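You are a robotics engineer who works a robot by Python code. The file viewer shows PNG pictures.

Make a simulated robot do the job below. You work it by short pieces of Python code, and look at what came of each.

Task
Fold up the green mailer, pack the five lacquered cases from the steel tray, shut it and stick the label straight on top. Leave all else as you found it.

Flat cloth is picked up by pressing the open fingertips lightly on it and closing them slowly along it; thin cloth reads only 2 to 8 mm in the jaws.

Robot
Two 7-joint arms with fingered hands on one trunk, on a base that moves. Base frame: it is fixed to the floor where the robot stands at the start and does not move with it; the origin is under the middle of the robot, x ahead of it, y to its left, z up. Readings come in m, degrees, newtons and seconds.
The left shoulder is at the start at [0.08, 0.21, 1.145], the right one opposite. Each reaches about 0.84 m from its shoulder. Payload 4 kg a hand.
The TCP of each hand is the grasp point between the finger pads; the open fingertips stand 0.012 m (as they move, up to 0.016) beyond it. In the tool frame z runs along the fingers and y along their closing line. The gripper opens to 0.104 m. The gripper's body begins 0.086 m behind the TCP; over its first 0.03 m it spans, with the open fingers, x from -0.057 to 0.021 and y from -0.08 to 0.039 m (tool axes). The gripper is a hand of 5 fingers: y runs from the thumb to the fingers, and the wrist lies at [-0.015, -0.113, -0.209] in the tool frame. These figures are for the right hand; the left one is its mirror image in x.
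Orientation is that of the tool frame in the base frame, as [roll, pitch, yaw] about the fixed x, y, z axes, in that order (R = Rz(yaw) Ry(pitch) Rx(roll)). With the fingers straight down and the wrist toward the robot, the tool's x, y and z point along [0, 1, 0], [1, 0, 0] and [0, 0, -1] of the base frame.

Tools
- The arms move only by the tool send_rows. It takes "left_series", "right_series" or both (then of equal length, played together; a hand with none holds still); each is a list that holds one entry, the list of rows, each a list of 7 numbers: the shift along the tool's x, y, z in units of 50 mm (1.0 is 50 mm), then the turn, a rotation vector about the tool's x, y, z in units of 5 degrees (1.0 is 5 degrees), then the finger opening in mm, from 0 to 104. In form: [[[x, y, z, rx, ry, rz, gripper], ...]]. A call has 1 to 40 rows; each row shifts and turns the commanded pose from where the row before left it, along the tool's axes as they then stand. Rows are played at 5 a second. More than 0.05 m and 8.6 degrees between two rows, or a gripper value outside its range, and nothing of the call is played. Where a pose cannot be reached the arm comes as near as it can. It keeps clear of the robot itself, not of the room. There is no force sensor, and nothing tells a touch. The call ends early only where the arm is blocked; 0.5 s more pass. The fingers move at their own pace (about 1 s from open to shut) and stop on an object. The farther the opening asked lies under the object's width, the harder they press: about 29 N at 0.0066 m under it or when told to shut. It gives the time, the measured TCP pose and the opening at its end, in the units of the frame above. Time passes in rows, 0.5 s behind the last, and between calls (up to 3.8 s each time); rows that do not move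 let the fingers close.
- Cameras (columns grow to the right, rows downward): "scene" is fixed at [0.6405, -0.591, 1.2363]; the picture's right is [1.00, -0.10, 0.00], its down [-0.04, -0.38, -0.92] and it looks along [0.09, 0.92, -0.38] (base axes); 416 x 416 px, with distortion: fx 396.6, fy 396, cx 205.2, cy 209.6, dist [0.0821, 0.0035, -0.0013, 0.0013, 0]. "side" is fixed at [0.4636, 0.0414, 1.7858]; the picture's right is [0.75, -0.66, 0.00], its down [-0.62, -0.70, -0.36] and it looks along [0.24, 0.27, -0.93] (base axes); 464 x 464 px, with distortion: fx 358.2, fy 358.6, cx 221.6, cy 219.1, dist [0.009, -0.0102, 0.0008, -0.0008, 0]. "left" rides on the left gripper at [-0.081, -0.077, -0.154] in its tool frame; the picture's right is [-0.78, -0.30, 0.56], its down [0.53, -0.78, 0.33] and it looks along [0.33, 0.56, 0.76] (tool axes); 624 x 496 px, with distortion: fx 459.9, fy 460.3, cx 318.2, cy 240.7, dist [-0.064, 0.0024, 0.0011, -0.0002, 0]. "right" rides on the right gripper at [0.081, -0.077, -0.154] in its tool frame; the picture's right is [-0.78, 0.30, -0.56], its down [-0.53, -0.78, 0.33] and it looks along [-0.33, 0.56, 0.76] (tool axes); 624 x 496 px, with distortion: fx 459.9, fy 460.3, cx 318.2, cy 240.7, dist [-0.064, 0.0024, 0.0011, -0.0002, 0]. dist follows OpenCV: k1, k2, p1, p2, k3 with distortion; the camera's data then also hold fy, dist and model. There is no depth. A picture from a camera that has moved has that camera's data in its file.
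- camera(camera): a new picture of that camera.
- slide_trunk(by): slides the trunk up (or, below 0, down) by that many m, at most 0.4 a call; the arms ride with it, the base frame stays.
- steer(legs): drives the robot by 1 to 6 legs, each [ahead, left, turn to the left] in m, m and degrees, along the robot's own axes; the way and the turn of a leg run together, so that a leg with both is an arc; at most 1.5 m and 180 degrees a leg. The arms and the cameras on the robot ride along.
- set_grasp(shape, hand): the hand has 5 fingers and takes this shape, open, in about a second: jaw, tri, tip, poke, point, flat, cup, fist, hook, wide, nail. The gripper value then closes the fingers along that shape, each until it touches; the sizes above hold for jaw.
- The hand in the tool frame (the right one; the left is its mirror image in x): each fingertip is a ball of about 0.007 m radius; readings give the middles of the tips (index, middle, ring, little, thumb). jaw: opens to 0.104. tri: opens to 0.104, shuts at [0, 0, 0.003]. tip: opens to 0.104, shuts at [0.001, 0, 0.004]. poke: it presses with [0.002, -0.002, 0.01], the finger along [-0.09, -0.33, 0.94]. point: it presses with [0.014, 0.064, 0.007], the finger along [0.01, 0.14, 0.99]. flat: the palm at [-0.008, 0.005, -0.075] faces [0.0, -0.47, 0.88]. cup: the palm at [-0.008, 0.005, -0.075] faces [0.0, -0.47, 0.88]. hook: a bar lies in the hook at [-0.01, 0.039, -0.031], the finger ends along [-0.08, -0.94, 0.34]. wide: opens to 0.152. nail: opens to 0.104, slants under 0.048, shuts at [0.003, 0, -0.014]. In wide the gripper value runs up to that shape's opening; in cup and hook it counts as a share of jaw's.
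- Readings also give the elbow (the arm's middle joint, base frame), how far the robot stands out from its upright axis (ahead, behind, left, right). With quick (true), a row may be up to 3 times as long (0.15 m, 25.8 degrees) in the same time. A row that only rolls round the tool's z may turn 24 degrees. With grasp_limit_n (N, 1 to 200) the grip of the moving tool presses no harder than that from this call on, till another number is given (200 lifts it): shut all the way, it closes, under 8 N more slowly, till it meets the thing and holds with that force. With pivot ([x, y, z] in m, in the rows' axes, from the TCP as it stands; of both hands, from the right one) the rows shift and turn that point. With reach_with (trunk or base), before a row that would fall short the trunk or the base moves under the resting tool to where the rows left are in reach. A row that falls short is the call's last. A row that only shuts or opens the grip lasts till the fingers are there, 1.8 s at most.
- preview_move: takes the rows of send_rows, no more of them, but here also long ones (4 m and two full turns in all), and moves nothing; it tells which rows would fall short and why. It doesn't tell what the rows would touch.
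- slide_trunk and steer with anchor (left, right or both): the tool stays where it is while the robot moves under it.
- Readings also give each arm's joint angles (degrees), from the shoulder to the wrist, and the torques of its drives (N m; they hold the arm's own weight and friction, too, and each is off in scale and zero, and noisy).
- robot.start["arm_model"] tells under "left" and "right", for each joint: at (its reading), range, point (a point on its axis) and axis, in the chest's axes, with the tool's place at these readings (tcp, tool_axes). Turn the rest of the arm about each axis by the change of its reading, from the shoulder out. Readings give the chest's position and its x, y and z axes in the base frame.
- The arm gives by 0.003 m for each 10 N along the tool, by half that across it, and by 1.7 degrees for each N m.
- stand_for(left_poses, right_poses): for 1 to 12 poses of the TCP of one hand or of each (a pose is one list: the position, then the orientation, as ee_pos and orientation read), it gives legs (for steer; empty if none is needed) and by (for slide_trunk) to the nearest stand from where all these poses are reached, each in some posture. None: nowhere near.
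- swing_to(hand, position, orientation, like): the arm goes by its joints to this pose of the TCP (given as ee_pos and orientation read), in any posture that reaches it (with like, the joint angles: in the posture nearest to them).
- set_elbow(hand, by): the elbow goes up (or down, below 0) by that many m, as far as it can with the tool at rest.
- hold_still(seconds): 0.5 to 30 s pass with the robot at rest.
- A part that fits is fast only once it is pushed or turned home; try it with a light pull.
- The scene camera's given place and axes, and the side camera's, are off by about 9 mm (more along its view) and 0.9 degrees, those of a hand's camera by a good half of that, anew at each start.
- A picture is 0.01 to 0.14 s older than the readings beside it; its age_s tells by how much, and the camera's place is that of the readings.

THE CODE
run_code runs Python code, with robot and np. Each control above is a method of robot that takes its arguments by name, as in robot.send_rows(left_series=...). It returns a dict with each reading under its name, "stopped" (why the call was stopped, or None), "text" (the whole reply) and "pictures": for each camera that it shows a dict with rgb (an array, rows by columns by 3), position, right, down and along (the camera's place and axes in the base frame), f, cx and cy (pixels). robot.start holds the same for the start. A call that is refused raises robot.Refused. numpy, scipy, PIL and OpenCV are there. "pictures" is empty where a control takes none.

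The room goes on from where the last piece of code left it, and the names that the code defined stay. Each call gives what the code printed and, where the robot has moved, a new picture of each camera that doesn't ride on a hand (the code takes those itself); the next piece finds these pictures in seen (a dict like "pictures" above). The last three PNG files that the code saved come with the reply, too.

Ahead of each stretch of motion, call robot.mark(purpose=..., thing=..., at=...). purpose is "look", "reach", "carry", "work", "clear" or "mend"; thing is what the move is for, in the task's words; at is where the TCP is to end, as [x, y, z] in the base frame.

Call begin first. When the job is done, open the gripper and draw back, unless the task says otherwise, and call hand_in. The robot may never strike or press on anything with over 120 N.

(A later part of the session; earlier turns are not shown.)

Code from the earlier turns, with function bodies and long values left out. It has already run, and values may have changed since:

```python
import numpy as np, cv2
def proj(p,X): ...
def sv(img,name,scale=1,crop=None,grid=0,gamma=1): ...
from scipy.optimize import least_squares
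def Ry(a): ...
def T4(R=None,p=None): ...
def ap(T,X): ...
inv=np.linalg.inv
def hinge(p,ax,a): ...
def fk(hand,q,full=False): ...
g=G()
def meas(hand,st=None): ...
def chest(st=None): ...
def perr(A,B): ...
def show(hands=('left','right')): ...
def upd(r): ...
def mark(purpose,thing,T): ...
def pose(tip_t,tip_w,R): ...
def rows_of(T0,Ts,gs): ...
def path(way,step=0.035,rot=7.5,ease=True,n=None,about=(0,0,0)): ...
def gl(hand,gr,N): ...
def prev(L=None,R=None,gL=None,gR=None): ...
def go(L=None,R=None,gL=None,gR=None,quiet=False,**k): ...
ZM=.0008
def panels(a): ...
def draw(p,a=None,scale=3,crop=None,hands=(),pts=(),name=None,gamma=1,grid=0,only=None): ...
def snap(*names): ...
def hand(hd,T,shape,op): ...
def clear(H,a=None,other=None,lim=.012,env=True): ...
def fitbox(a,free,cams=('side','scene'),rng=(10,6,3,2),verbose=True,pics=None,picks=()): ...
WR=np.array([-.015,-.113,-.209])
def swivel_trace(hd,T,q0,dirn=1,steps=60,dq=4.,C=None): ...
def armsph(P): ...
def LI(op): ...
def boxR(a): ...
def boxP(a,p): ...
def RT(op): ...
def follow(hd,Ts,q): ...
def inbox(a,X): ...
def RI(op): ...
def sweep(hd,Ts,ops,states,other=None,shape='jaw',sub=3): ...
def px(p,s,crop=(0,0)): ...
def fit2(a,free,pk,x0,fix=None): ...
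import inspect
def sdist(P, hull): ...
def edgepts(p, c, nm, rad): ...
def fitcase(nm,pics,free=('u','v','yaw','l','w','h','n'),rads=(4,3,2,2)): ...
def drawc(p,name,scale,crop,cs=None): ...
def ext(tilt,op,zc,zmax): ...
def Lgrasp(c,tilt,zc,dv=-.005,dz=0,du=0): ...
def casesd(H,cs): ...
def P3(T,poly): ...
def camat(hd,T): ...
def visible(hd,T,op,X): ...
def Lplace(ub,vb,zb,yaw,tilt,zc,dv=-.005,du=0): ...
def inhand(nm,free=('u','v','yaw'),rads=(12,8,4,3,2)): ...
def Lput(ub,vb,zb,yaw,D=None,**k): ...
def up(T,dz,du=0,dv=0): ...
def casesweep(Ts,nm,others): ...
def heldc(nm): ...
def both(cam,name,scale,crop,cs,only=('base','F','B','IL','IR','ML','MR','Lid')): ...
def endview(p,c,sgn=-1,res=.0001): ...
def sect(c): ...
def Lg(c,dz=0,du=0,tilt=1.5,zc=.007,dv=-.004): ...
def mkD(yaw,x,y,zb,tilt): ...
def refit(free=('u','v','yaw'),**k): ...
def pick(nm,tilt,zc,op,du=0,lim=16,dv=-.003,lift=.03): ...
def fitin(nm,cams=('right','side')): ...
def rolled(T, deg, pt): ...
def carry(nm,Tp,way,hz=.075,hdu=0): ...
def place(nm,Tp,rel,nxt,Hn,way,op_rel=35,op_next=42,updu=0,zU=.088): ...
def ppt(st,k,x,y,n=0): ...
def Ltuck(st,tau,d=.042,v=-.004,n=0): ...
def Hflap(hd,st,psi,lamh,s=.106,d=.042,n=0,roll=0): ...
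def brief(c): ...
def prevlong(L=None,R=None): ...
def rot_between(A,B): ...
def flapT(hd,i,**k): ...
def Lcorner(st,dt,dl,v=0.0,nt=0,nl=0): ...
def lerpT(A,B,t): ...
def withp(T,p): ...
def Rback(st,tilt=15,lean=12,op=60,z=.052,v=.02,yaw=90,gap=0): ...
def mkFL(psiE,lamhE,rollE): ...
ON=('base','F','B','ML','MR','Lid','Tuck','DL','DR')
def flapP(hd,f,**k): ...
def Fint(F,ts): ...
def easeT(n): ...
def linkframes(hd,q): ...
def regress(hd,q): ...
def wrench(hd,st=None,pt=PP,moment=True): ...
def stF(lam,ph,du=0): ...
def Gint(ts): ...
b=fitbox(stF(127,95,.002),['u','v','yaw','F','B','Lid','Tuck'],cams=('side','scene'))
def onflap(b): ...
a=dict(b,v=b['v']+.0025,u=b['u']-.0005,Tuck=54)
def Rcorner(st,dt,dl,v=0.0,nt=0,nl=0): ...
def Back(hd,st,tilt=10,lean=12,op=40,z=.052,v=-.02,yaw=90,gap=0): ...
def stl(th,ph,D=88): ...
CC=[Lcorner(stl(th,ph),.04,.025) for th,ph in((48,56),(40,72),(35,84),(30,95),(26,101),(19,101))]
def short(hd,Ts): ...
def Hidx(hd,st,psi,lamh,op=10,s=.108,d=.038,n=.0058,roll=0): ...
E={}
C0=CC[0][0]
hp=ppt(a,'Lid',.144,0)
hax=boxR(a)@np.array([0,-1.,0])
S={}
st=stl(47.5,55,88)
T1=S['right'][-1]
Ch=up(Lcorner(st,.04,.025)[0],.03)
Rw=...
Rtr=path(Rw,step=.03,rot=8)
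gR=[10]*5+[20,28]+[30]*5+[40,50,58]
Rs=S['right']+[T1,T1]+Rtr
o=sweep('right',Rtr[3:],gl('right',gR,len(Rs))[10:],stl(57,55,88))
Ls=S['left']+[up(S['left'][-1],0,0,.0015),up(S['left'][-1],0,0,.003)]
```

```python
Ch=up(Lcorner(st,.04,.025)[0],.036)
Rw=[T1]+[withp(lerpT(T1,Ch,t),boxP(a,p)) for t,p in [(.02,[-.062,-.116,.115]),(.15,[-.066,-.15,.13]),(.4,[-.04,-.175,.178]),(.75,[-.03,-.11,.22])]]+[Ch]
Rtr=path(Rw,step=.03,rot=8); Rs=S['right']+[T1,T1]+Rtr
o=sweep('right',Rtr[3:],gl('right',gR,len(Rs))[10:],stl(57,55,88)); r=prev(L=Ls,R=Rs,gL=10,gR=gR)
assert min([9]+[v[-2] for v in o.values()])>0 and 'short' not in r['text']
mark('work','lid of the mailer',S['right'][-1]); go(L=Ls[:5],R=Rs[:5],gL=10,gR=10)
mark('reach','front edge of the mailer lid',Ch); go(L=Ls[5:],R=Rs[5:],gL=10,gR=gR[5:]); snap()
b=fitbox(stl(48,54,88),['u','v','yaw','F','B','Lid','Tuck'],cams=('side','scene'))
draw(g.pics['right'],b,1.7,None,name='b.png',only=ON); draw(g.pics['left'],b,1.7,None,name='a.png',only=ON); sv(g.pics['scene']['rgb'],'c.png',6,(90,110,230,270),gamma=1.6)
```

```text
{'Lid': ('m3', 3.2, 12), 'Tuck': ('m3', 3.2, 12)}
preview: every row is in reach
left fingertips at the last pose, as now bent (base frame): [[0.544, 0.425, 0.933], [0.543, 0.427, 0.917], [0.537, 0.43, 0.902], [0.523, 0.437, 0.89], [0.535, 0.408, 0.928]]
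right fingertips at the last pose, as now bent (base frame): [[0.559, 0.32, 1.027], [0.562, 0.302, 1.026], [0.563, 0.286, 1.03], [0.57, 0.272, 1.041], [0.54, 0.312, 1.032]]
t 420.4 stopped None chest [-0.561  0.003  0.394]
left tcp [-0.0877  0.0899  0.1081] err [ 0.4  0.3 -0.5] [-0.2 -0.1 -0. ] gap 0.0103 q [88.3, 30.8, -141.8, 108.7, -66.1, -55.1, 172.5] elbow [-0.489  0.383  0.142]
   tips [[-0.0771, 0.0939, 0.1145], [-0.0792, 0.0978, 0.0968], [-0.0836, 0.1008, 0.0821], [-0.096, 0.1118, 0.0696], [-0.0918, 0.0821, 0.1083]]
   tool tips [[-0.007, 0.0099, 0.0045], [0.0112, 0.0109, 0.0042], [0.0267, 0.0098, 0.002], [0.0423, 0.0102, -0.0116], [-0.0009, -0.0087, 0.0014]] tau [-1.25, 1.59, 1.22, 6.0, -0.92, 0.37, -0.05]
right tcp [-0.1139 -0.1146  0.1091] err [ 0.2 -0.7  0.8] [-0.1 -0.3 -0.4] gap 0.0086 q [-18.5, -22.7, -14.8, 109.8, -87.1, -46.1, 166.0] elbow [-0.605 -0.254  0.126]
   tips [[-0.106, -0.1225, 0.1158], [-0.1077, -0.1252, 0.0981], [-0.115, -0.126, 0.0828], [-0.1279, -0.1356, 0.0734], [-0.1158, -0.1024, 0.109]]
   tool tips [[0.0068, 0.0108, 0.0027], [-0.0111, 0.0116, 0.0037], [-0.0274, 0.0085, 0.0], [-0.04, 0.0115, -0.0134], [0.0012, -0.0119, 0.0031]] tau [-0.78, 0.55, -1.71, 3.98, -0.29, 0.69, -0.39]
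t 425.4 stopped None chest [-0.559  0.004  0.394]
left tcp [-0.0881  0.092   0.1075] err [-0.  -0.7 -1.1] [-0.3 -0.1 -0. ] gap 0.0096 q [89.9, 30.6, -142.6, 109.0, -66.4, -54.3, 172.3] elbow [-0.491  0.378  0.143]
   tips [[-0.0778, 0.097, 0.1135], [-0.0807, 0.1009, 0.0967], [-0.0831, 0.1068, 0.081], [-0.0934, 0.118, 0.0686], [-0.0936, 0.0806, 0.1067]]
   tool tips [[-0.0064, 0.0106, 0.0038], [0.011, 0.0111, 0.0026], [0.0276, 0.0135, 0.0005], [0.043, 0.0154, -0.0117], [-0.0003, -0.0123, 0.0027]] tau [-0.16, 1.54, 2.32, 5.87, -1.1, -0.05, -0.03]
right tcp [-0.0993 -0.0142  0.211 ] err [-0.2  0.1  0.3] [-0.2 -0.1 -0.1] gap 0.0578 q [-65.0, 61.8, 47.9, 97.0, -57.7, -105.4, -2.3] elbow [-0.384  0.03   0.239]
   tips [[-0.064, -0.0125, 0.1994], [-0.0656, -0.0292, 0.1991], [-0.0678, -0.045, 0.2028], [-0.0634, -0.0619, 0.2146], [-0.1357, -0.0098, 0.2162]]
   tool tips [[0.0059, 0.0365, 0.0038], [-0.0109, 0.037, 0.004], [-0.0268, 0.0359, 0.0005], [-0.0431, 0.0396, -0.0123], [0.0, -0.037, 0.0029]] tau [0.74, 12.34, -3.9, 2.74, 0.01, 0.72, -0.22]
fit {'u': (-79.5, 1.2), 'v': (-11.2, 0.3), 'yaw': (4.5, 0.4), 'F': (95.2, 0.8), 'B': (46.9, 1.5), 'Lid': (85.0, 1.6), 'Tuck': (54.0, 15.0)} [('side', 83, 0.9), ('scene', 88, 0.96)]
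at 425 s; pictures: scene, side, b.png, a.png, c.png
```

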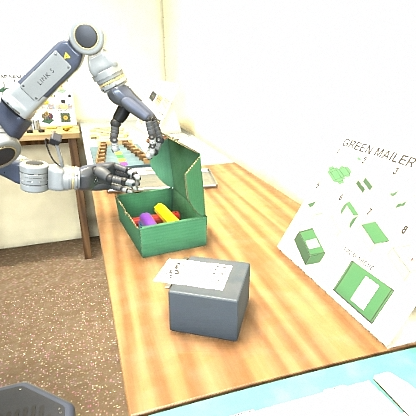

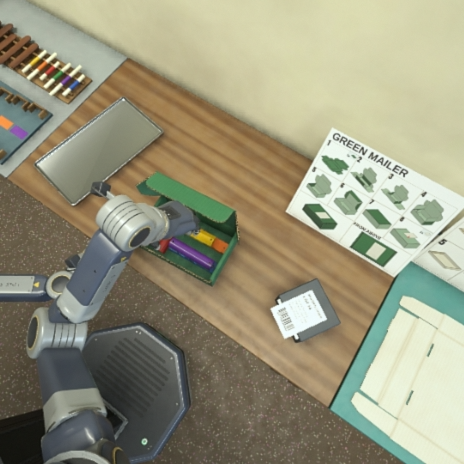

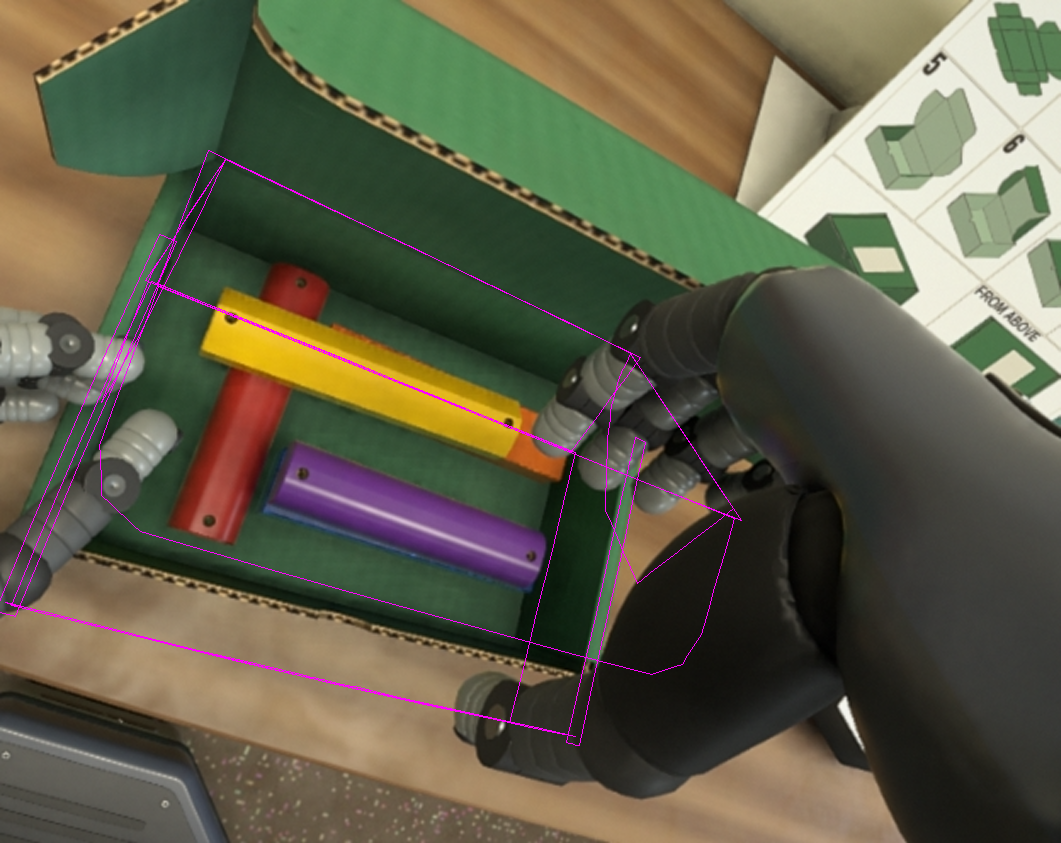

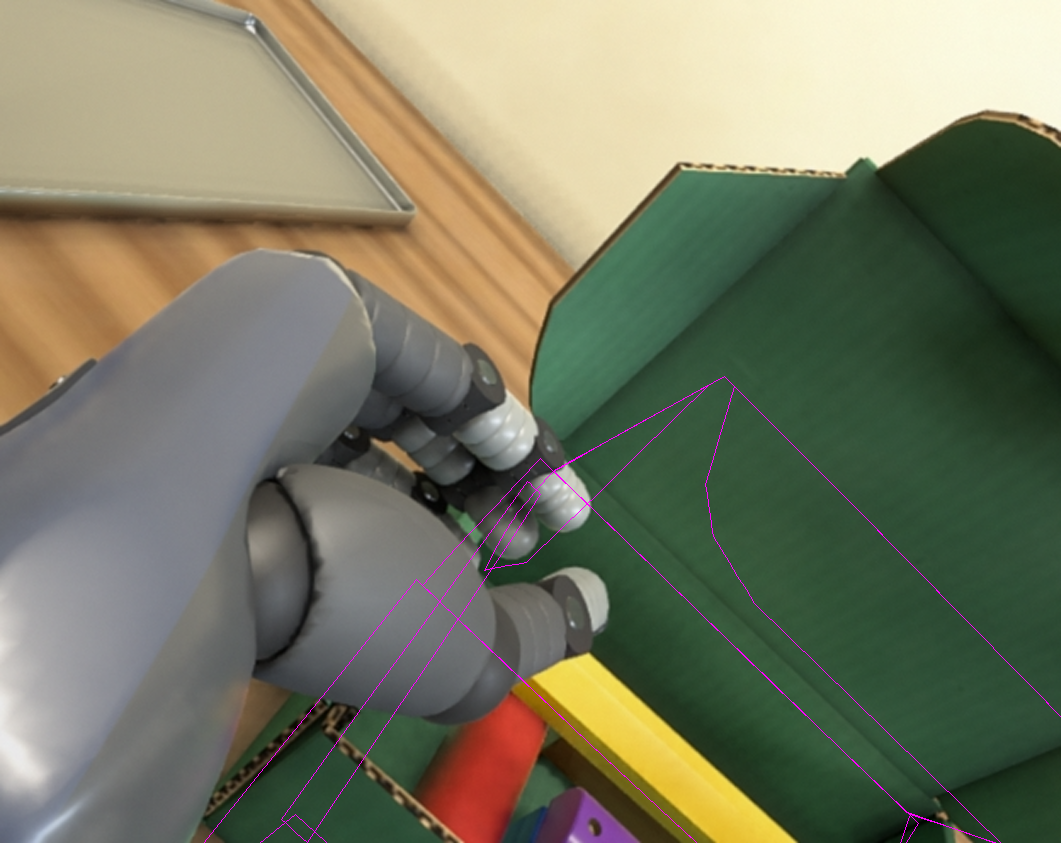

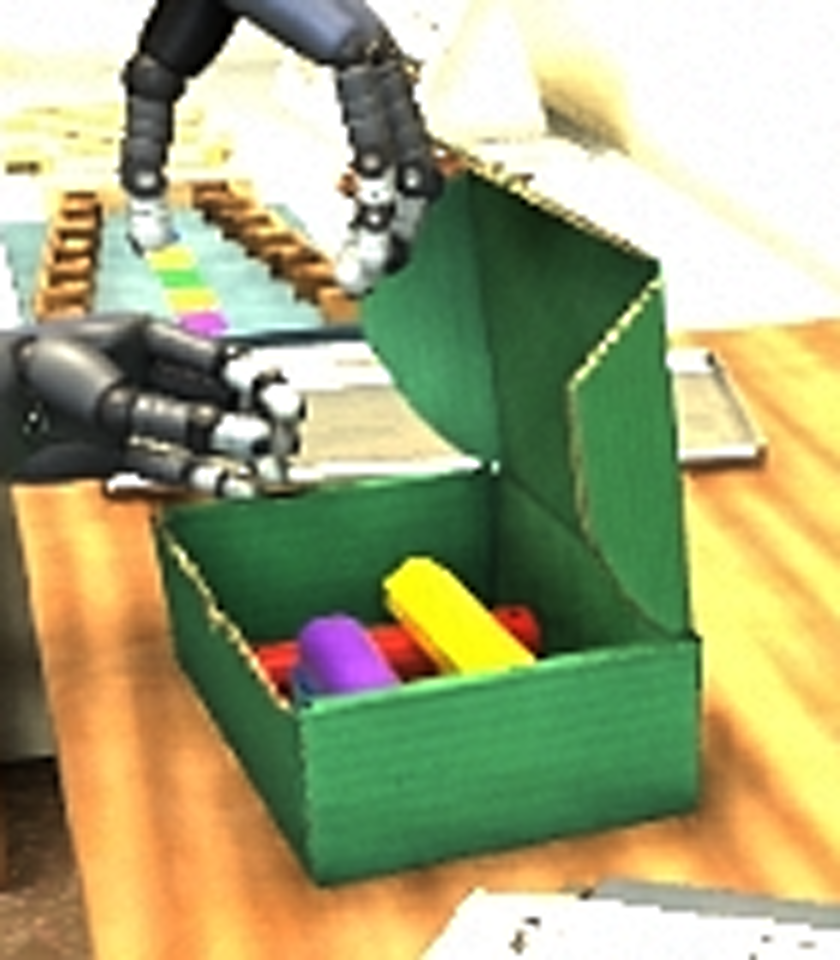

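```python
b0=dict(a,u=-.055,v=-.01,yaw=7,B=87,Lid=10,Tuck=54,DL=50,DR=50,F=85.5)
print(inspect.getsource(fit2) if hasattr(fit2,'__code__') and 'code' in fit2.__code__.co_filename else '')
pk=[('right','DL',(.26,.167),px((37,76),1.7)),('right','DL',(.208,.167),px((56,160),1.7)),('right','F',(-.143,-.115),px((590,672),1.7)),
    ('left','DL',(.26,.167),px((679,164),1.7)),('left','DL',(.208,.167),px((551,300),1.7)),('left','Lid',(.2885,.1075),px((868,160),1.7)),('left','F',(-.143,.115),px((328,712),1.7)),('left','Lid',(.144,-.1075),px((930,797),1.7)),
    ('scene','OR',(-.0755,-.118),px((316,884),6,(90,110))),('scene','OR',(.0755,-.118),px((697,808),6,(90,110))),('scene','Lid',(.2885,-.1075),px((659,262),6,(90,110))),('scene','DR',(.26,-.167),px((572,387),6,(90,110))),('scene','F',(-.143,.115),px((152,520),6,(90,110)))]
free=['u','v','yaw','F','B','Lid','DL','DR']; sc=lambda k:.001 if k in 'uv' else 1
def res(x):
    bb=dict(b0,**{k:y*sc(k) for k,y in zip(free,x)}); pn=panels(bb)
    return np.r_[np.concatenate([(proj(g.pics[c],ap(pn[k][0],[*pt,ZM]))-uv)/(.7 if c=='scene' else 3) for c,k,pt,uv in pk]),(x[3]-85.5)/2,(x[4]-87)/2]
s=least_squares(res,[b0[k]/sc(k) for k in free]); b=dict(b0,**{k:float(y*sc(k)) for k,y in zip(free,s.x)}); print(s.x.round(1),res(s.x).round(1))
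b=fitbox(b,['u','v','yaw','F','B','Lid','Tuck','DL','DR'],cams=('side','scene','right','left'),rng=(4,3,2),picks=pk)
print(P3(panels(b)['base'][0],panels(b)['base'][1]).round(3))
draw(g.pics['right'],b,1.7,None,name='b.png',only=ON); draw(g.pics['left'],b,1.7,None,name='a.png',only=ON); draw(g.pics['side'],b,6,(110,150,270,300),name='c.png',only=ON)
```

```text
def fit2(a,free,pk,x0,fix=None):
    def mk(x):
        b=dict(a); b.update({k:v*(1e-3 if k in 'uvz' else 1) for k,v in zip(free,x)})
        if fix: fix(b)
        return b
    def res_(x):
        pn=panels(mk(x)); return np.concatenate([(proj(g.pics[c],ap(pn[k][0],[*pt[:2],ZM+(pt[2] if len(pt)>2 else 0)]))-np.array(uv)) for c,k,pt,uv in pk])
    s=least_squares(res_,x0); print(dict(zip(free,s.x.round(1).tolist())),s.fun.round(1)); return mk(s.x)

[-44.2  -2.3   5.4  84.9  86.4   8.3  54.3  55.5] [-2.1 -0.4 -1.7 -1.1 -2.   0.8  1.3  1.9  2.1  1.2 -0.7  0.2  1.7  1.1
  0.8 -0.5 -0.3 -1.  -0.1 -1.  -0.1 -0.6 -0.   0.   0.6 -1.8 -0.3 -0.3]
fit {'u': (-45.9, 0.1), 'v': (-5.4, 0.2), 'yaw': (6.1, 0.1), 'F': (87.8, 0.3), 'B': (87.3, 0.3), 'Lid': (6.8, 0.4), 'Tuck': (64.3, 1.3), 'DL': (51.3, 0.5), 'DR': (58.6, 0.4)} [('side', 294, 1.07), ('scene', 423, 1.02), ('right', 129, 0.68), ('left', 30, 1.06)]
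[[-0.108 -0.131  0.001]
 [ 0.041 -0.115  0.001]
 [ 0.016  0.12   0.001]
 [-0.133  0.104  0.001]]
at 425 s; pictures: b.png, a.png, c.png
```

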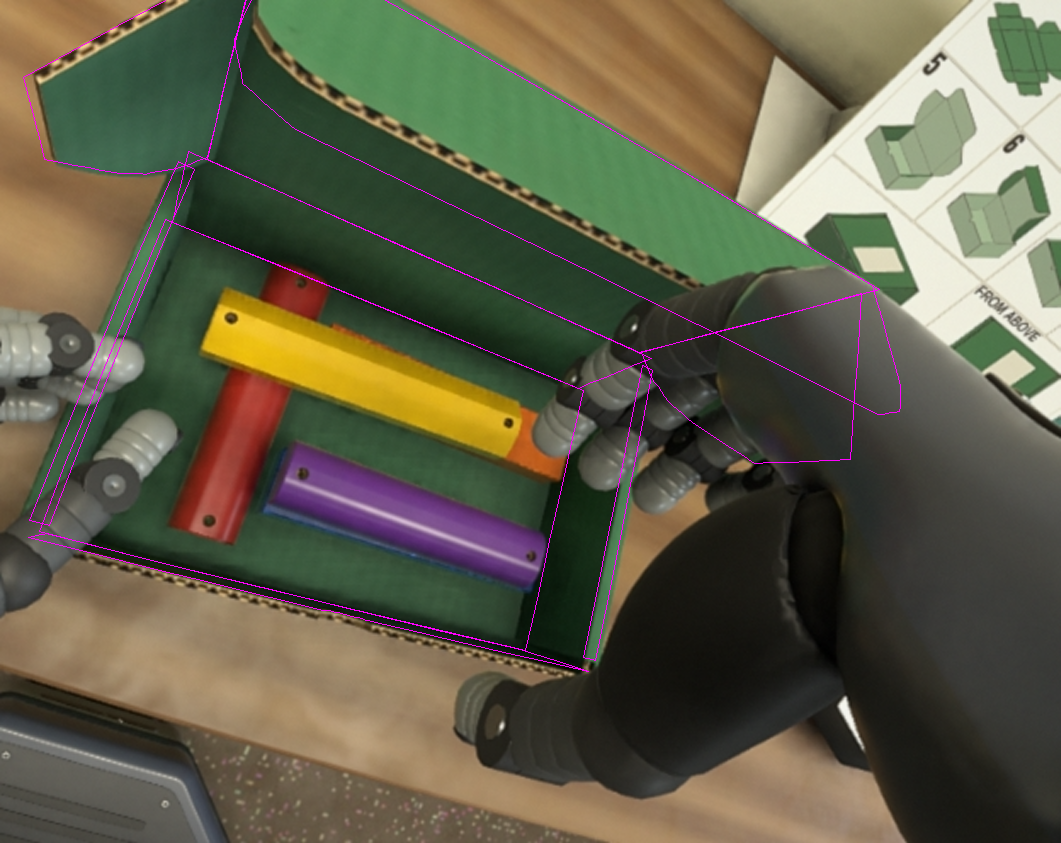

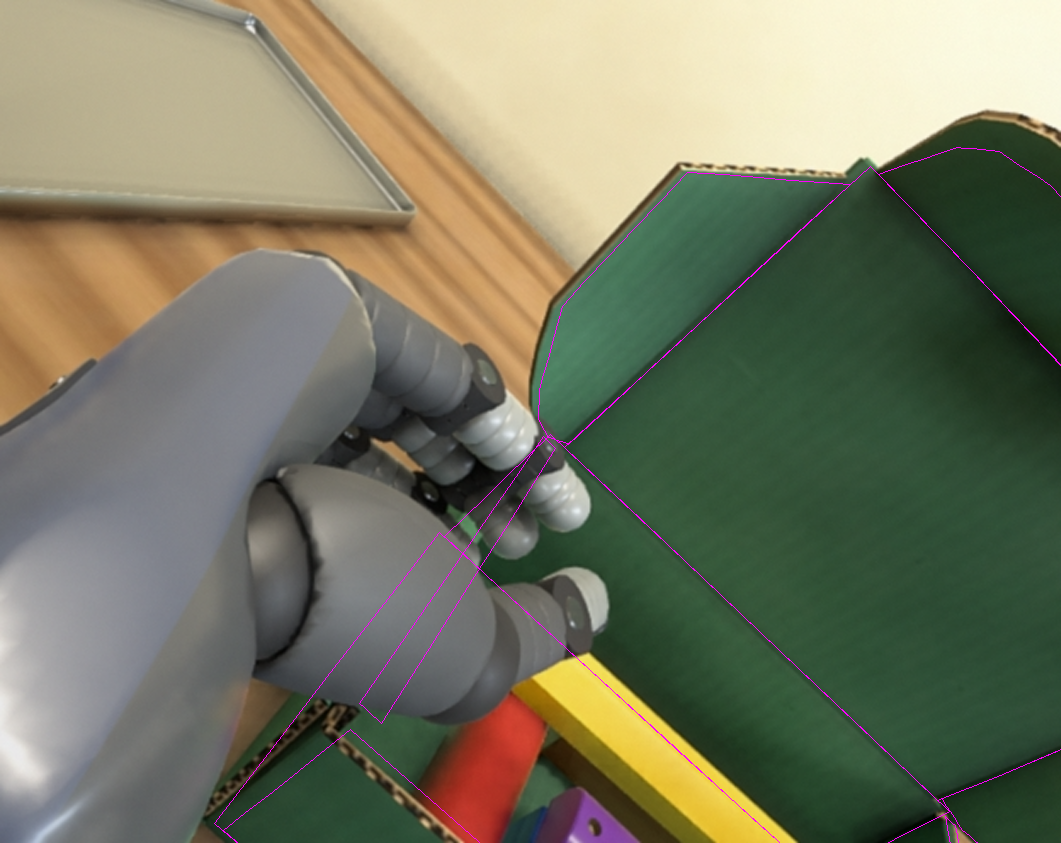

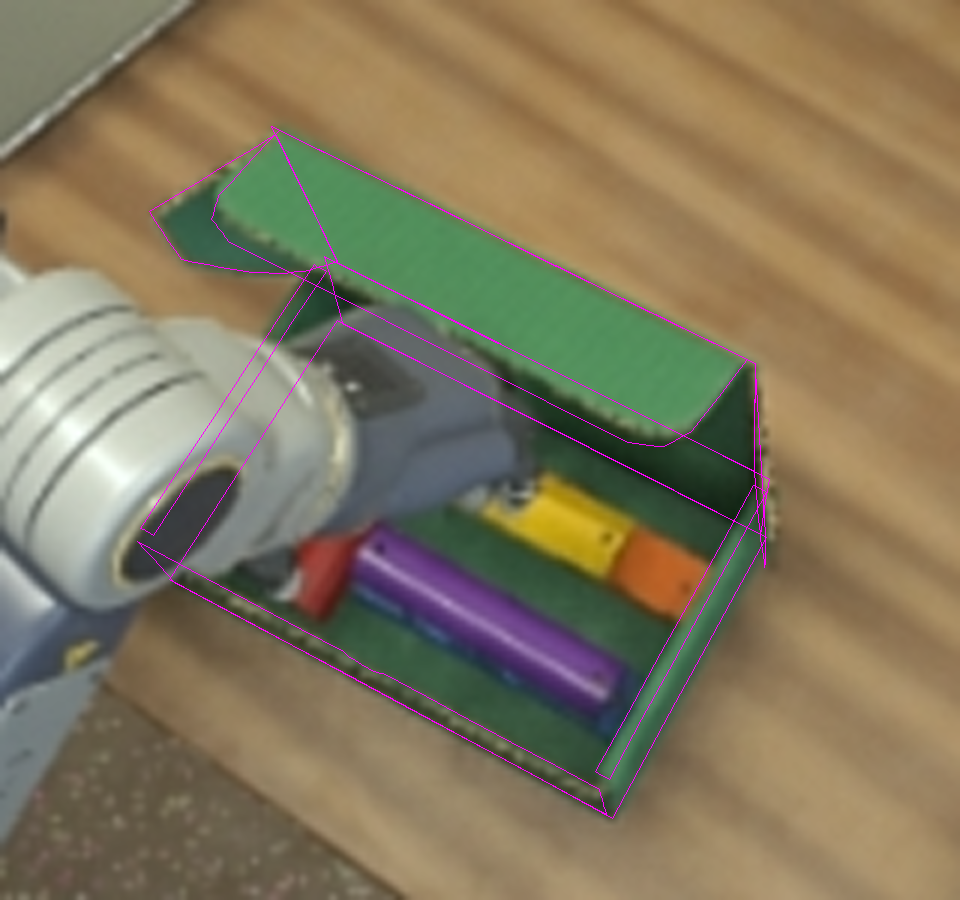

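```python
a=dict(b,u=-.0447,v=-.003,yaw=5.6,F=85.2,B=86.6,Lid=8,Tuck=54,DL=54,DR=56)
def stC(lam,ph,**k): return dict(a,DL=ph,DR=ph,Lid=lam-a['B'],**k)
def Hside(hd,st,psi=-30,beta=20,op=42,s=.118,e=.022,gap=0,out=0):
    sg=1 if hd=='left' else -1; lam=st['B']+st['Lid']; R=Hflap(hd,st,psi,lam)[:3,:3]@Ry(beta*sg)
    return pose(LI(op) if hd=='left' else RI(op),ppt(st,'Lid',.144+s,sg*(.1075-e+out),.0078+gap),R)
def tipsflap(hd,T,st,op):
    Y=ap(inv(panels(st)['DL' if hd=='left' else 'DR'][0]),ap(T,RT(op))); return np.round(np.array([Y[0]-.144,abs(Y[1])-.1075,ZM-Y[2]])*1e3,1)
for hd in('left','right'):
    T=Hside(hd,stC(95,96)); print(hd,'wrist',inbox(a,ap(T,WR*[1 if hd=='right' else -1,1,1])).round(3),'thumb s,d,n',tipsflap(hd,T,stC(95,96),42))
for psi in(-26,-28,-30):
  for lam in(95,120,145):
    st=stC(lam,96); T=Hside('left',st,psi); print(psi,lam,tipsflap('left',T,st,42),clear(hand('left',T,'jaw',42),st,lim=.010))
```

```text
left wrist [0.053 0.336 0.239] thumb s,d,n [112.8  38.7  13.5]
right wrist [ 0.053 -0.336  0.239] thumb s,d,n [112.8  38.7  13.5]
-26 95 [112.8  41.1  10.4] {'Lid': ('i3', 0.1), 'DL': ('t3', 1.8)}
-26 120 [112.8  41.1  10.4] {'Lid': ('i3', 0.0), 'DL': ('t3', 1.8)}
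-26 145 [112.8  41.1  10.4] {'Lid': ('i3', 0.1), 'DL': ('t3', 1.8)}
-28 95 [112.8  39.9  12. ] {'Lid': ('i3', 0.0), 'DL': ('t3', 3.4)}
-28 120 [112.8  39.9  12. ] {'Lid': ('i3', 0.0), 'DL': ('t3', 3.4)}
-28 145 [112.8  39.9  12. ] {'Lid': ('i3', 0.1), 'DL': ('t3', 3.4)}
-30 95 [112.8  38.7  13.5] {'Lid': ('i3', 0.0), 'DL': ('t3', 4.9)}
-30 120 [112.8  38.7  13.5] {'Lid': ('i3', 0.0), 'DL': ('t3', 4.9)}
-30 145 [112.8  38.7  13.5] {'Lid': ('i3', 0.1), 'DL': ('t3', 4.9)}
at 425 s; pictures: none, as the robot has not moved
```

```python
OP=40; PS=-22.5
print(tipsflap('left',Hside('left',stC(95,96),PS,op=OP),stC(95,96),OP))
lam0=a['B']+a['Lid']
pre={hd:Hside(hd,stC(lam0,55),PS,op=OP,gap=.007,out=.047) for hd in('left','right')}
for hd in pre: print(hd,clear(hand(hd,pre[hd],'jaw',OP),a,lim=.02),rot_between(g.cmd[hd],pre[hd]),inbox(a,pre[hd][:3,3]).round(3),inbox(a,g.cmd[hd][:3,3]).round(3))
T0=g.cmd['left']; Lw=[T0,withp(lerpT(T0,pre['left'],.15),boxP(a,[-.04,.125,.135])),withp(lerpT(T0,pre['left'],.55),boxP(a,[-.01,.18,.165])),withp(lerpT(T0,pre['left'],.88),boxP(a,[.04,.172,.18])),pre['left']]
T0=g.cmd['right']; Rw=[T0,withp(lerpT(T0,pre['right'],.2),boxP(a,[-.058,-.10,.205])),withp(lerpT(T0,pre['right'],.55),boxP(a,[-.03,-.19,.195])),withp(lerpT(T0,pre['right'],.88),boxP(a,[.04,-.18,.186])),pre['right']]
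Rs=path(Rw,step=.035,rot=8); Ls=path(Lw,n=len(Rs)); print(len(Rs),len(Ls))
gL=[14,20,28,34,40]; gR=[54,48,44,40]
sweep('left',Ls,gl('left',gL,len(Ls)),a); sweep('right',Rs,gl('right',gR,len(Rs)),a)
r=prev(L=Ls,R=Rs,gL=gL,gR=gR)
cl={hd:[Hside(hd,stC(l_,96),PS,op=OP) for l_ in(97,110,125,145)] for hd in pre}
st=stC(145,88); CCs=[Lcorner(dict(st,Tuck=ph,Lid=180-th-a['B']),.04,.025)[0] for th,ph in((35,54),(33,80),(28,100),(19,101))]
Rl=cl['right'][-1]; Ch=up(CCs[0],.025)
Rnext=[withp(lerpT(Rl,Ch,.1),boxP(a,[-.03,-.13,.15])),withp(lerpT(Rl,Ch,.6),boxP(a,[-.04,-.09,.185])),Ch]+CCs
Ll=cl['left'][-1]; Tb=Back('left',st,10,12,op=30,v=.015)
Lnext=[withp(lerpT(Ll,Tb,.2),boxP(a,[0,.125,.15])),withp(lerpT(Ll,Tb,.7),boxP(a,[.09,.08,.12])),Tb]
print(rot_between(Rl,Ch),rot_between(Ll,Tb))
print('L',short('left',Ls[1::2]+cl['left']+Lnext)); print('R',short('right',Rs[1::2]+cl['right']+Rnext))
```

```text
[112.8  41.3   6.5]
left {'DL': ('t3', 11.1)} 69 [0.062 0.148 0.183] [-0.034  0.099  0.109]
right {'DR': ('t3', 13.1)} 75 [ 0.062 -0.148  0.183] [-0.055 -0.006  0.211]
13 13
{}
{'Tuck': ('m1', 2.8, 0)}
preview: every row is in reach
left fingertips at the last pose, as now bent (base frame): [[0.622, 0.488, 1.007], [0.624, 0.495, 0.992], [0.627, 0.503, 0.978], [0.631, 0.52, 0.968], [0.598, 0.492, 1.0]]
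right fingertips at the last pose, as now bent (base frame): [[0.73, 0.242, 1.011], [0.735, 0.238, 0.995], [0.742, 0.232, 0.982], [0.756, 0.221, 0.972], [0.678, 0.192, 1.0]]
81 58
L ok
R row 12 (row 12: the arm would meet the robot's body; short by 0.014 m and 10.0 degrees; another posture of the arm reach
at 425 s; pictures: scene, side
```

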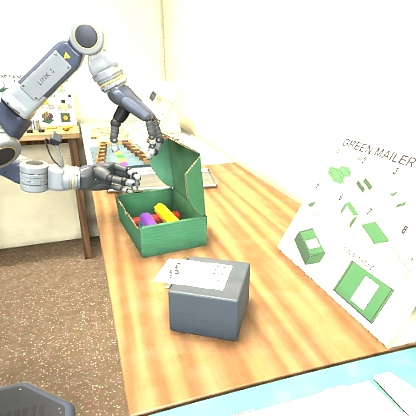

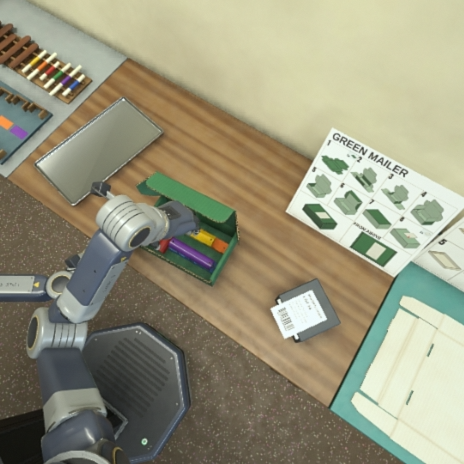

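```python
T0=g.cmd['right']; Rw=[T0,withp(lerpT(T0,pre['right'],.2),boxP(a,[-.068,-.10,.203])),withp(lerpT(T0,pre['right'],.55),boxP(a,[-.03,-.19,.195])),withp(lerpT(T0,pre['right'],.88),boxP(a,[.04,-.18,.186])),pre['right']]
Rs=path(Rw,step=.035,rot=8); Ls=path(Lw,n=len(Rs))
o=sweep('right',Rs,gl('right',gR,len(Rs)),a); r=prev(L=Ls,R=Rs,gL=gL,gR=gR); assert 'short' not in r['text']
mark('mend','dust flaps of the mailer lid',pre['right']); go(L=Ls,R=Rs,gL=gL,gR=gR); snap()
b=fitbox(a,['u','v','yaw','Lid','Tuck','DL','DR'],cams=('side','scene'),rng=(4,3,2))
draw(g.pics['right'],a,1.7,None,name='b.png',only=ON); draw(g.pics['left'],a,1.7,None,name='a.png',only=ON)
```

```text
{'Tuck': ('m1', 4.3, 0)}
preview: every row is in reach
left fingertips at the last pose, as now bent (base frame): [[0.622, 0.488, 1.007], [0.624, 0.495, 0.992], [0.627, 0.503, 0.978], [0.631, 0.52, 0.968], [0.598, 0.492, 1.0]]
right fingertips at the last pose, as now bent (base frame): [[0.731, 0.242, 1.011], [0.736, 0.238, 0.995], [0.743, 0.232, 0.982], [0.757, 0.221, 0.972], [0.678, 0.192, 1.0]]
t 428.5 stopped None chest [-0.558  0.003  0.392]
left tcp [0.0029 0.1507 0.1821] err [ 0.5  0.2 -0.5] [-0.2 -0.3 -0.1] gap 0.0395 q [56.3, 71.6, -96.4, 66.5, -22.8, 52.2, 157.1] elbow [-0.339  0.459  0.299]
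   tips [[0.0266, 0.1378, 0.1889], [0.0304, 0.1442, 0.1735], [0.0343, 0.1511, 0.1593], [0.0415, 0.1669, 0.1499], [-0.025, 0.1558, 0.1793]]
   tool tips [[-0.0063, 0.0269, 0.0033], [0.0107, 0.0274, 0.0023], [0.0269, 0.028, 0.0004], [0.0421, 0.0295, -0.0121], [-0.0007, -0.0283, 0.0033]] tau [0.54, 12.14, 5.32, 2.2, 0.89, 0.01, 0.0]
right tcp [ 0.0329 -0.1437  0.1834] err [1.5 0.7 0.8] [-0.2  0.1 -0. ] gap 0.0408 q [1.2, 84.7, 123.7, 40.1, -48.8, -105.8, -49.2] elbow [-0.179 -0.199  0.375]
   tips [[0.0529, -0.1256, 0.1897], [0.0573, -0.1312, 0.1732], [0.0635, -0.1382, 0.1599], [0.0741, -0.1518, 0.1508], [0.0067, -0.1544, 0.1802]]
   tool tips [[0.0065, 0.0266, 0.0044], [-0.0114, 0.0266, 0.0041], [-0.0273, 0.0279, 0.0007], [-0.0422, 0.0301, -0.0116], [0.0, -0.0283, 0.0032]] tau [-0.05, 18.25, -1.57, -1.04, 1.24, -0.55, -0.29]
fit {'u': (-45.2, 0.1), 'v': (-3.7, 0.2), 'yaw': (5.4, 0.1), 'Lid': (7.8, 0.1), 'Tuck': (56.0, 2.2), 'DL': (58.7, 0.8), 'DR': (56.4, 0.6)} [('side', 363, 0.98), ('scene', 326, 0.99)]
at 428 s; pictures: scene, side, b.png, a.png
```

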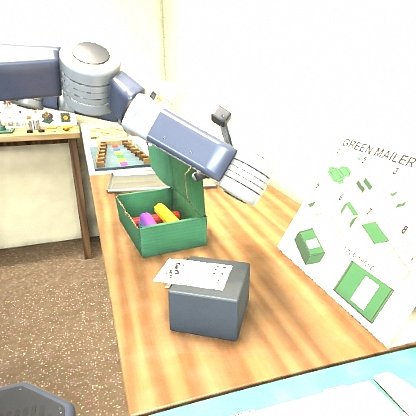

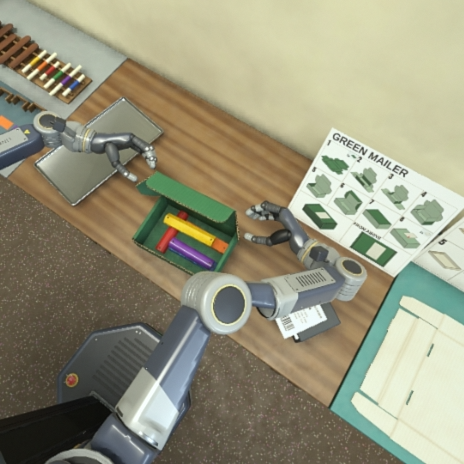

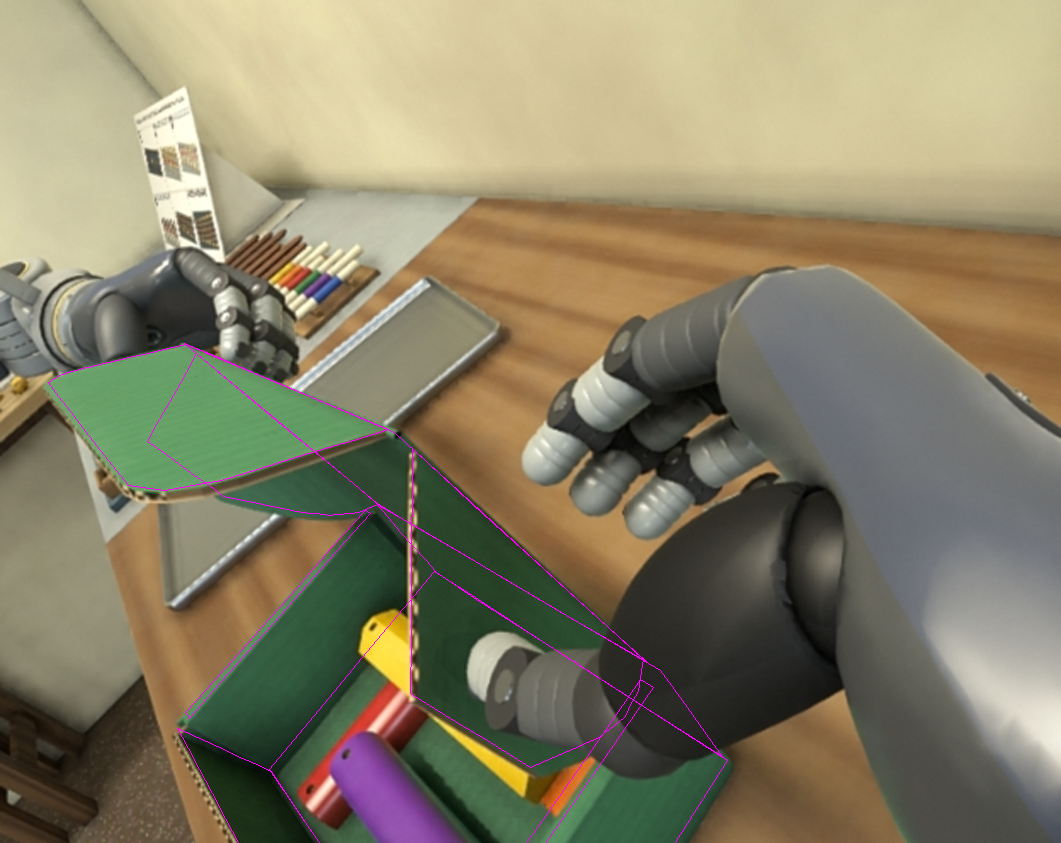

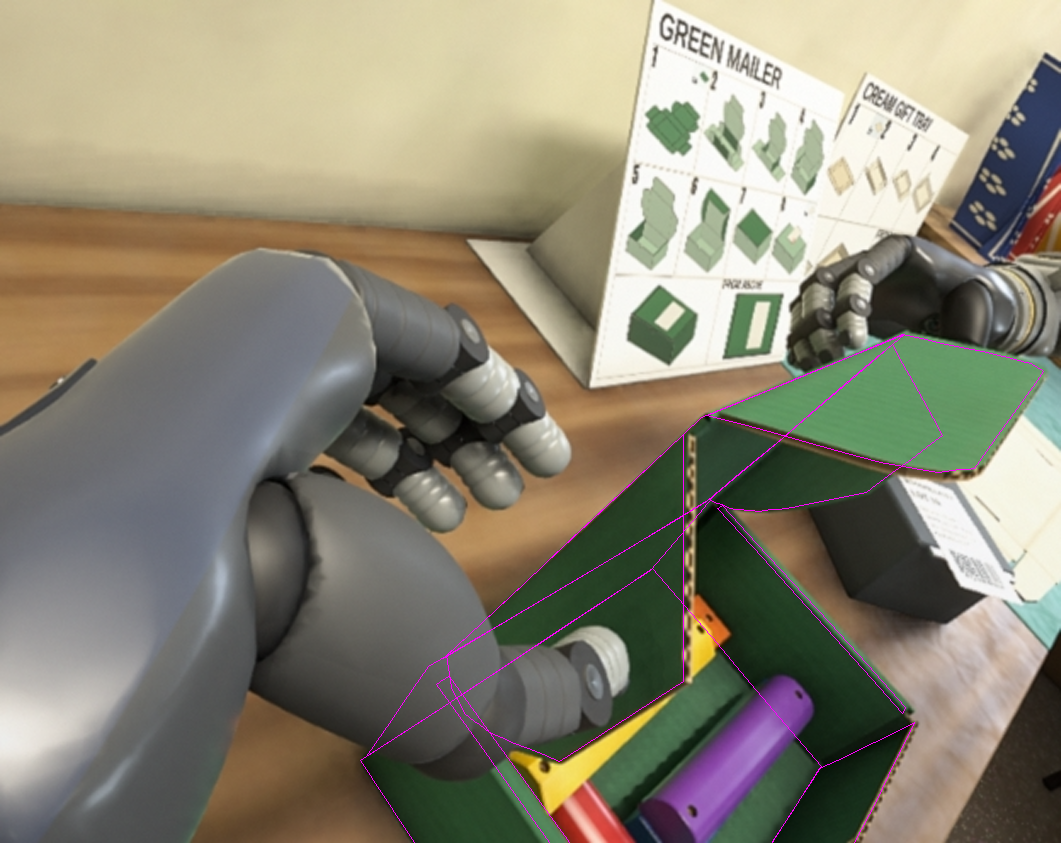

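```python
for d_ in(1,-1):
    tr_=swivel_trace('right',meas('right'),g.st['right_joint angles'],dirn=d_,steps=90,dq=4.)
    print('dir',d_)
    for q,m,P in tr_[::9]: print('  ',q.round().astype(int),round(m),P[3].round(2))
```

```text
dir 1
   [   1   85  124   39  -49 -105  -49] 10 [-0.18 -0.2   0.37]
   [  7  91 147  39 -73 -98 -53] 0 [-0.18 -0.24  0.41]
   [ 15  94 171  39 -97 -90 -54] -24 [-0.19 -0.28  0.43]
   [  23   93  195   39 -121  -82  -51] -48 [-0.21 -0.33  0.43]
   [  31   89  219   39 -146  -76  -45] -72 [-0.23 -0.37  0.4 ]
   [  36   83  242   39 -171  -72  -37] -95 [-0.25 -0.4   0.36]
   [  39   75  264   39 -196  -73  -29] -117 [-0.27 -0.41  0.32]
   [  38   67  287   39 -221  -77  -21] -140 [-0.28 -0.39  0.27]
   [  33   60  312   39 -245  -83  -16] -165 [-0.28 -0.36  0.23]
   [  26   56  338   39 -267  -91  -14] -191 [-0.27 -0.32  0.21]
dir -1
   [   1   85  124   39  -49 -105  -49] 10 [-0.18 -0.2   0.37]
   [  -2   77  101   39  -23 -110  -42] 5 [-0.19 -0.18  0.33]
   [  -2   69   79   39    2 -112  -33] 3 [-0.2  -0.18  0.28]
   [   1   62   55   39   27 -110  -25] 5 [-0.22 -0.2   0.24]
   [   8   57   30   39   50 -105  -19] 10 [-0.24 -0.23  0.21]
   [ 17  54   4  39  72 -98 -15] 17 [-0.26 -0.27  0.2 ]
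   [ 26  56 -22  39  93 -91 -14] 24 [-0.27 -0.32  0.21]
   [ 33  60 -48  39 115 -83 -16] 32 [-0.28 -0.36  0.23]
   [ 38  67 -73  39 139 -77 -21] 25 [-0.28 -0.39  0.27]
   [ 39  75 -96  39 164 -73 -29] 0 [-0.27 -0.41  0.32]
at 428 s; pictures: none, as the robot has not moved
```

```python
mark('mend','dust flaps of the mailer lid',pre['right']); r=upd(robot.set_elbow(hand='right',by=-0.18)); print(r['text'][-400:]); show()
print('L',short('left',cl['left']+Lnext)); print('R',short('right',cl['right']+Rnext))
```

```text
1, 54.6, 18.3, 39.8, 61.0, -102.2, -17.2]
right_joint torques: [0.04, 15.98, 0.0, 5.4, 1.27, 0.15, -0.25]
right_elbow: [0.4565, 0.0453, 1.0272]
trunk travel left (down, up): [-0.59, 0.25]
robot x, y, heading: [0.0979, 0.2265, 13.1]
stands out: [0.672, 0.27, 0.524, 0.427]
chest position: [0.1007, 0.2251, 1.2155]
chest axes: [[0.9748, 0.223, -0.0031], [-0.223, 0.9748, -0.0002], [0.003, 0.0009, 1.0]]
t 431.2 stopped None chest [-0.557  0.003  0.395]
left tcp [0.0019 0.1488 0.1813] err [-0.6 -1.7 -1.3] [-0.  -0.4  0.3] gap 0.0395 q [56.3, 71.3, -96.5, 66.5, -22.8, 51.9, 157.0] elbow [-0.338  0.461  0.301]
   tips [[0.0256, 0.1361, 0.1881], [0.0294, 0.1425, 0.1728], [0.0333, 0.1495, 0.1585], [0.0404, 0.1654, 0.1492], [-0.0261, 0.1537, 0.1784]]
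   tool tips [[-0.0063, 0.0269, 0.0033], [0.0107, 0.0274, 0.0023], [0.0269, 0.028, 0.0004], [0.0421, 0.0295, -0.0121], [-0.0007, -0.0283, 0.0033]] tau [-0.3, 11.95, 5.45, 1.72, 0.94, 0.13, -0.04]
right tcp [ 0.0326 -0.1442  0.1833] err [1.2 0.3 0.7] [-0.1  0.  -0.1] gap 0.0408 q [12.1, 54.6, 18.3, 39.8, 61.0, -102.2, -17.2] elbow [-0.251 -0.253  0.206]
   tips [[0.0527, -0.1261, 0.1896], [0.057, -0.1317, 0.1732], [0.0633, -0.1386, 0.1598], [0.0738, -0.1522, 0.1507], [0.0064, -0.1548, 0.18]]
   tool tips [[0.0065, 0.0266, 0.0044], [-0.0114, 0.0266, 0.0041], [-0.0273, 0.0279, 0.0007], [-0.0422, 0.0301, -0.0116], [0.0, -0.0283, 0.0032]] tau [0.04, 15.98, 0.0, 5.4, 1.27, 0.15, -0.25]
L ok
R ok
at 431 s; pictures: scene, side
```

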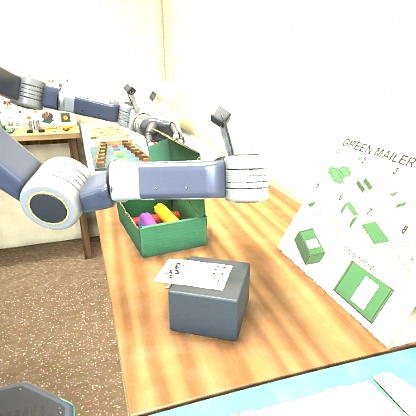

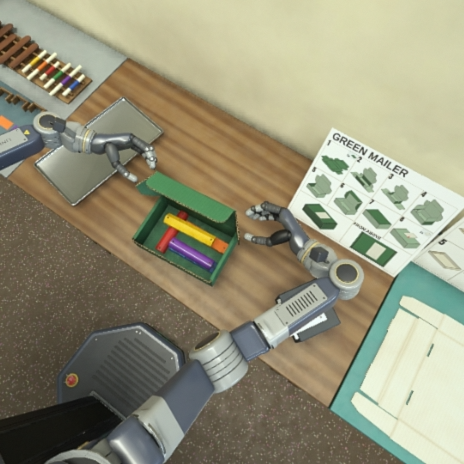

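```python
ts=easeT(8)
S={hd:[Hside(hd,stC(lam0,96),PS,op=OP,gap=.007-.003*t**3,out=.047*(1-t)) for t in ts] for hd in('left','right')}
q=follow('right',[Hside('right',stC(l_,96),PS,op=OP) for l_ in np.linspace(95,145,8)],g.st['right_joint angles']); P_=ap(chest(),fk('right',q[0],True)[1]); print(q[0].round(),P_[3].round(2),P_[5].round(2),clear(armsph(P_),lim=.06))
r=prev(L=S['left'],R=S['right'],gL=OP,gR=OP); assert 'short' not in r['text']
mark('work','dust flaps of the mailer lid',S['right'][-1]); go(L=S['left'],R=S['right'],gL=OP,gR=OP); snap()
b=fitbox(stC(97,95),['u','v','yaw','Lid'],cams=('side','scene'),rng=(6,4,2)); onflap(b)
draw(g.pics['right'],b,1.7,None,name='b.png',only=ON); draw(g.pics['left'],b,1.7,None,name='a.png',only=ON)
```

```text
[  8.  25.  17.  66.  86. -97. -64.] [-0.37 -0.22  0.11] [-0.1  -0.34  0.13] {'disp': ('arm', 10.9), 'label': ('arm', 6.9)}
preview: every row is in reach
left fingertips at the last pose, as now bent (base frame): [[0.65, 0.441, 1.008], [0.651, 0.448, 0.993], [0.654, 0.457, 0.979], [0.658, 0.473, 0.97], [0.596, 0.448, 0.999]]
right fingertips at the last pose, as now bent (base frame): [[0.706, 0.28, 1.01], [0.711, 0.276, 0.994], [0.718, 0.271, 0.981], [0.732, 0.259, 0.971], [0.667, 0.242, 1.001]]
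t 433.2 stopped None chest [-0.556  0.003  0.395]
left tcp [0.0043 0.1033 0.1813] err [ 0.3 -0.2 -1.1] [-0.  -0.4  0. ] gap 0.0413 q [52.7, 71.0, -97.2, 70.2, -23.2, 44.8, 158.6] elbow [-0.323  0.451  0.299]
   tips [[0.0281, 0.0904, 0.1881], [0.0318, 0.0968, 0.1727], [0.0358, 0.1038, 0.1585], [0.043, 0.1196, 0.1492], [-0.0245, 0.1094, 0.1769]]
   tool tips [[-0.0063, 0.0269, 0.0033], [0.0107, 0.0274, 0.0023], [0.0269, 0.028, 0.0004], [0.0421, 0.0295, -0.0121], [0.001, -0.0296, 0.0031]] tau [-1.16, 11.73, 5.56, 2.83, 1.08, 0.14, 0.04]
right tcp [ 0.0235 -0.0989  0.183 ] err [-0.3 -0.9  0.6] [ 0.  -0.1 -0.3] gap 0.0409 q [6.0, 50.1, 19.0, 48.2, 61.8, -99.6, -13.0] elbow [-0.264 -0.225  0.186]
   tips [[0.0436, -0.0809, 0.1894], [0.0479, -0.0864, 0.1729], [0.0542, -0.0933, 0.1596], [0.0647, -0.1069, 0.1505], [-0.0031, -0.1097, 0.1788]]
   tool tips [[0.0065, 0.0266, 0.0044], [-0.0114, 0.0266, 0.0041], [-0.0273, 0.0279, 0.0007], [-0.0422, 0.0301, -0.0116], [-0.0008, -0.0288, 0.0034]] tau [-1.26, 14.84, -0.71, 5.46, 1.67, 0.18, -0.22]
fit {'u': (-44.6, 0.2), 'v': (-6.6, 0.2), 'yaw': (5.0, 0.1), 'Lid': (11.4, 0.1)} [('side', 342, 1.6), ('scene', 204, 0.99)]
left s,d,n [[116.8, -16.7, -18.7], [101.0, -19.3, -12.8], [86.3, -22.4, -6.5], [75.9, -30.9, 8.0], [112.7, 32.8, 9.3]]
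right s,d,n [[118.0, -16.7, -27.4], [101.2, -18.7, -21.7], [87.2, -23.1, -14.6], [76.9, -32.2, -0.9], [114.3, 31.0, 1.5]]
at 433 s; pictures: scene, side, b.png, a.png
```

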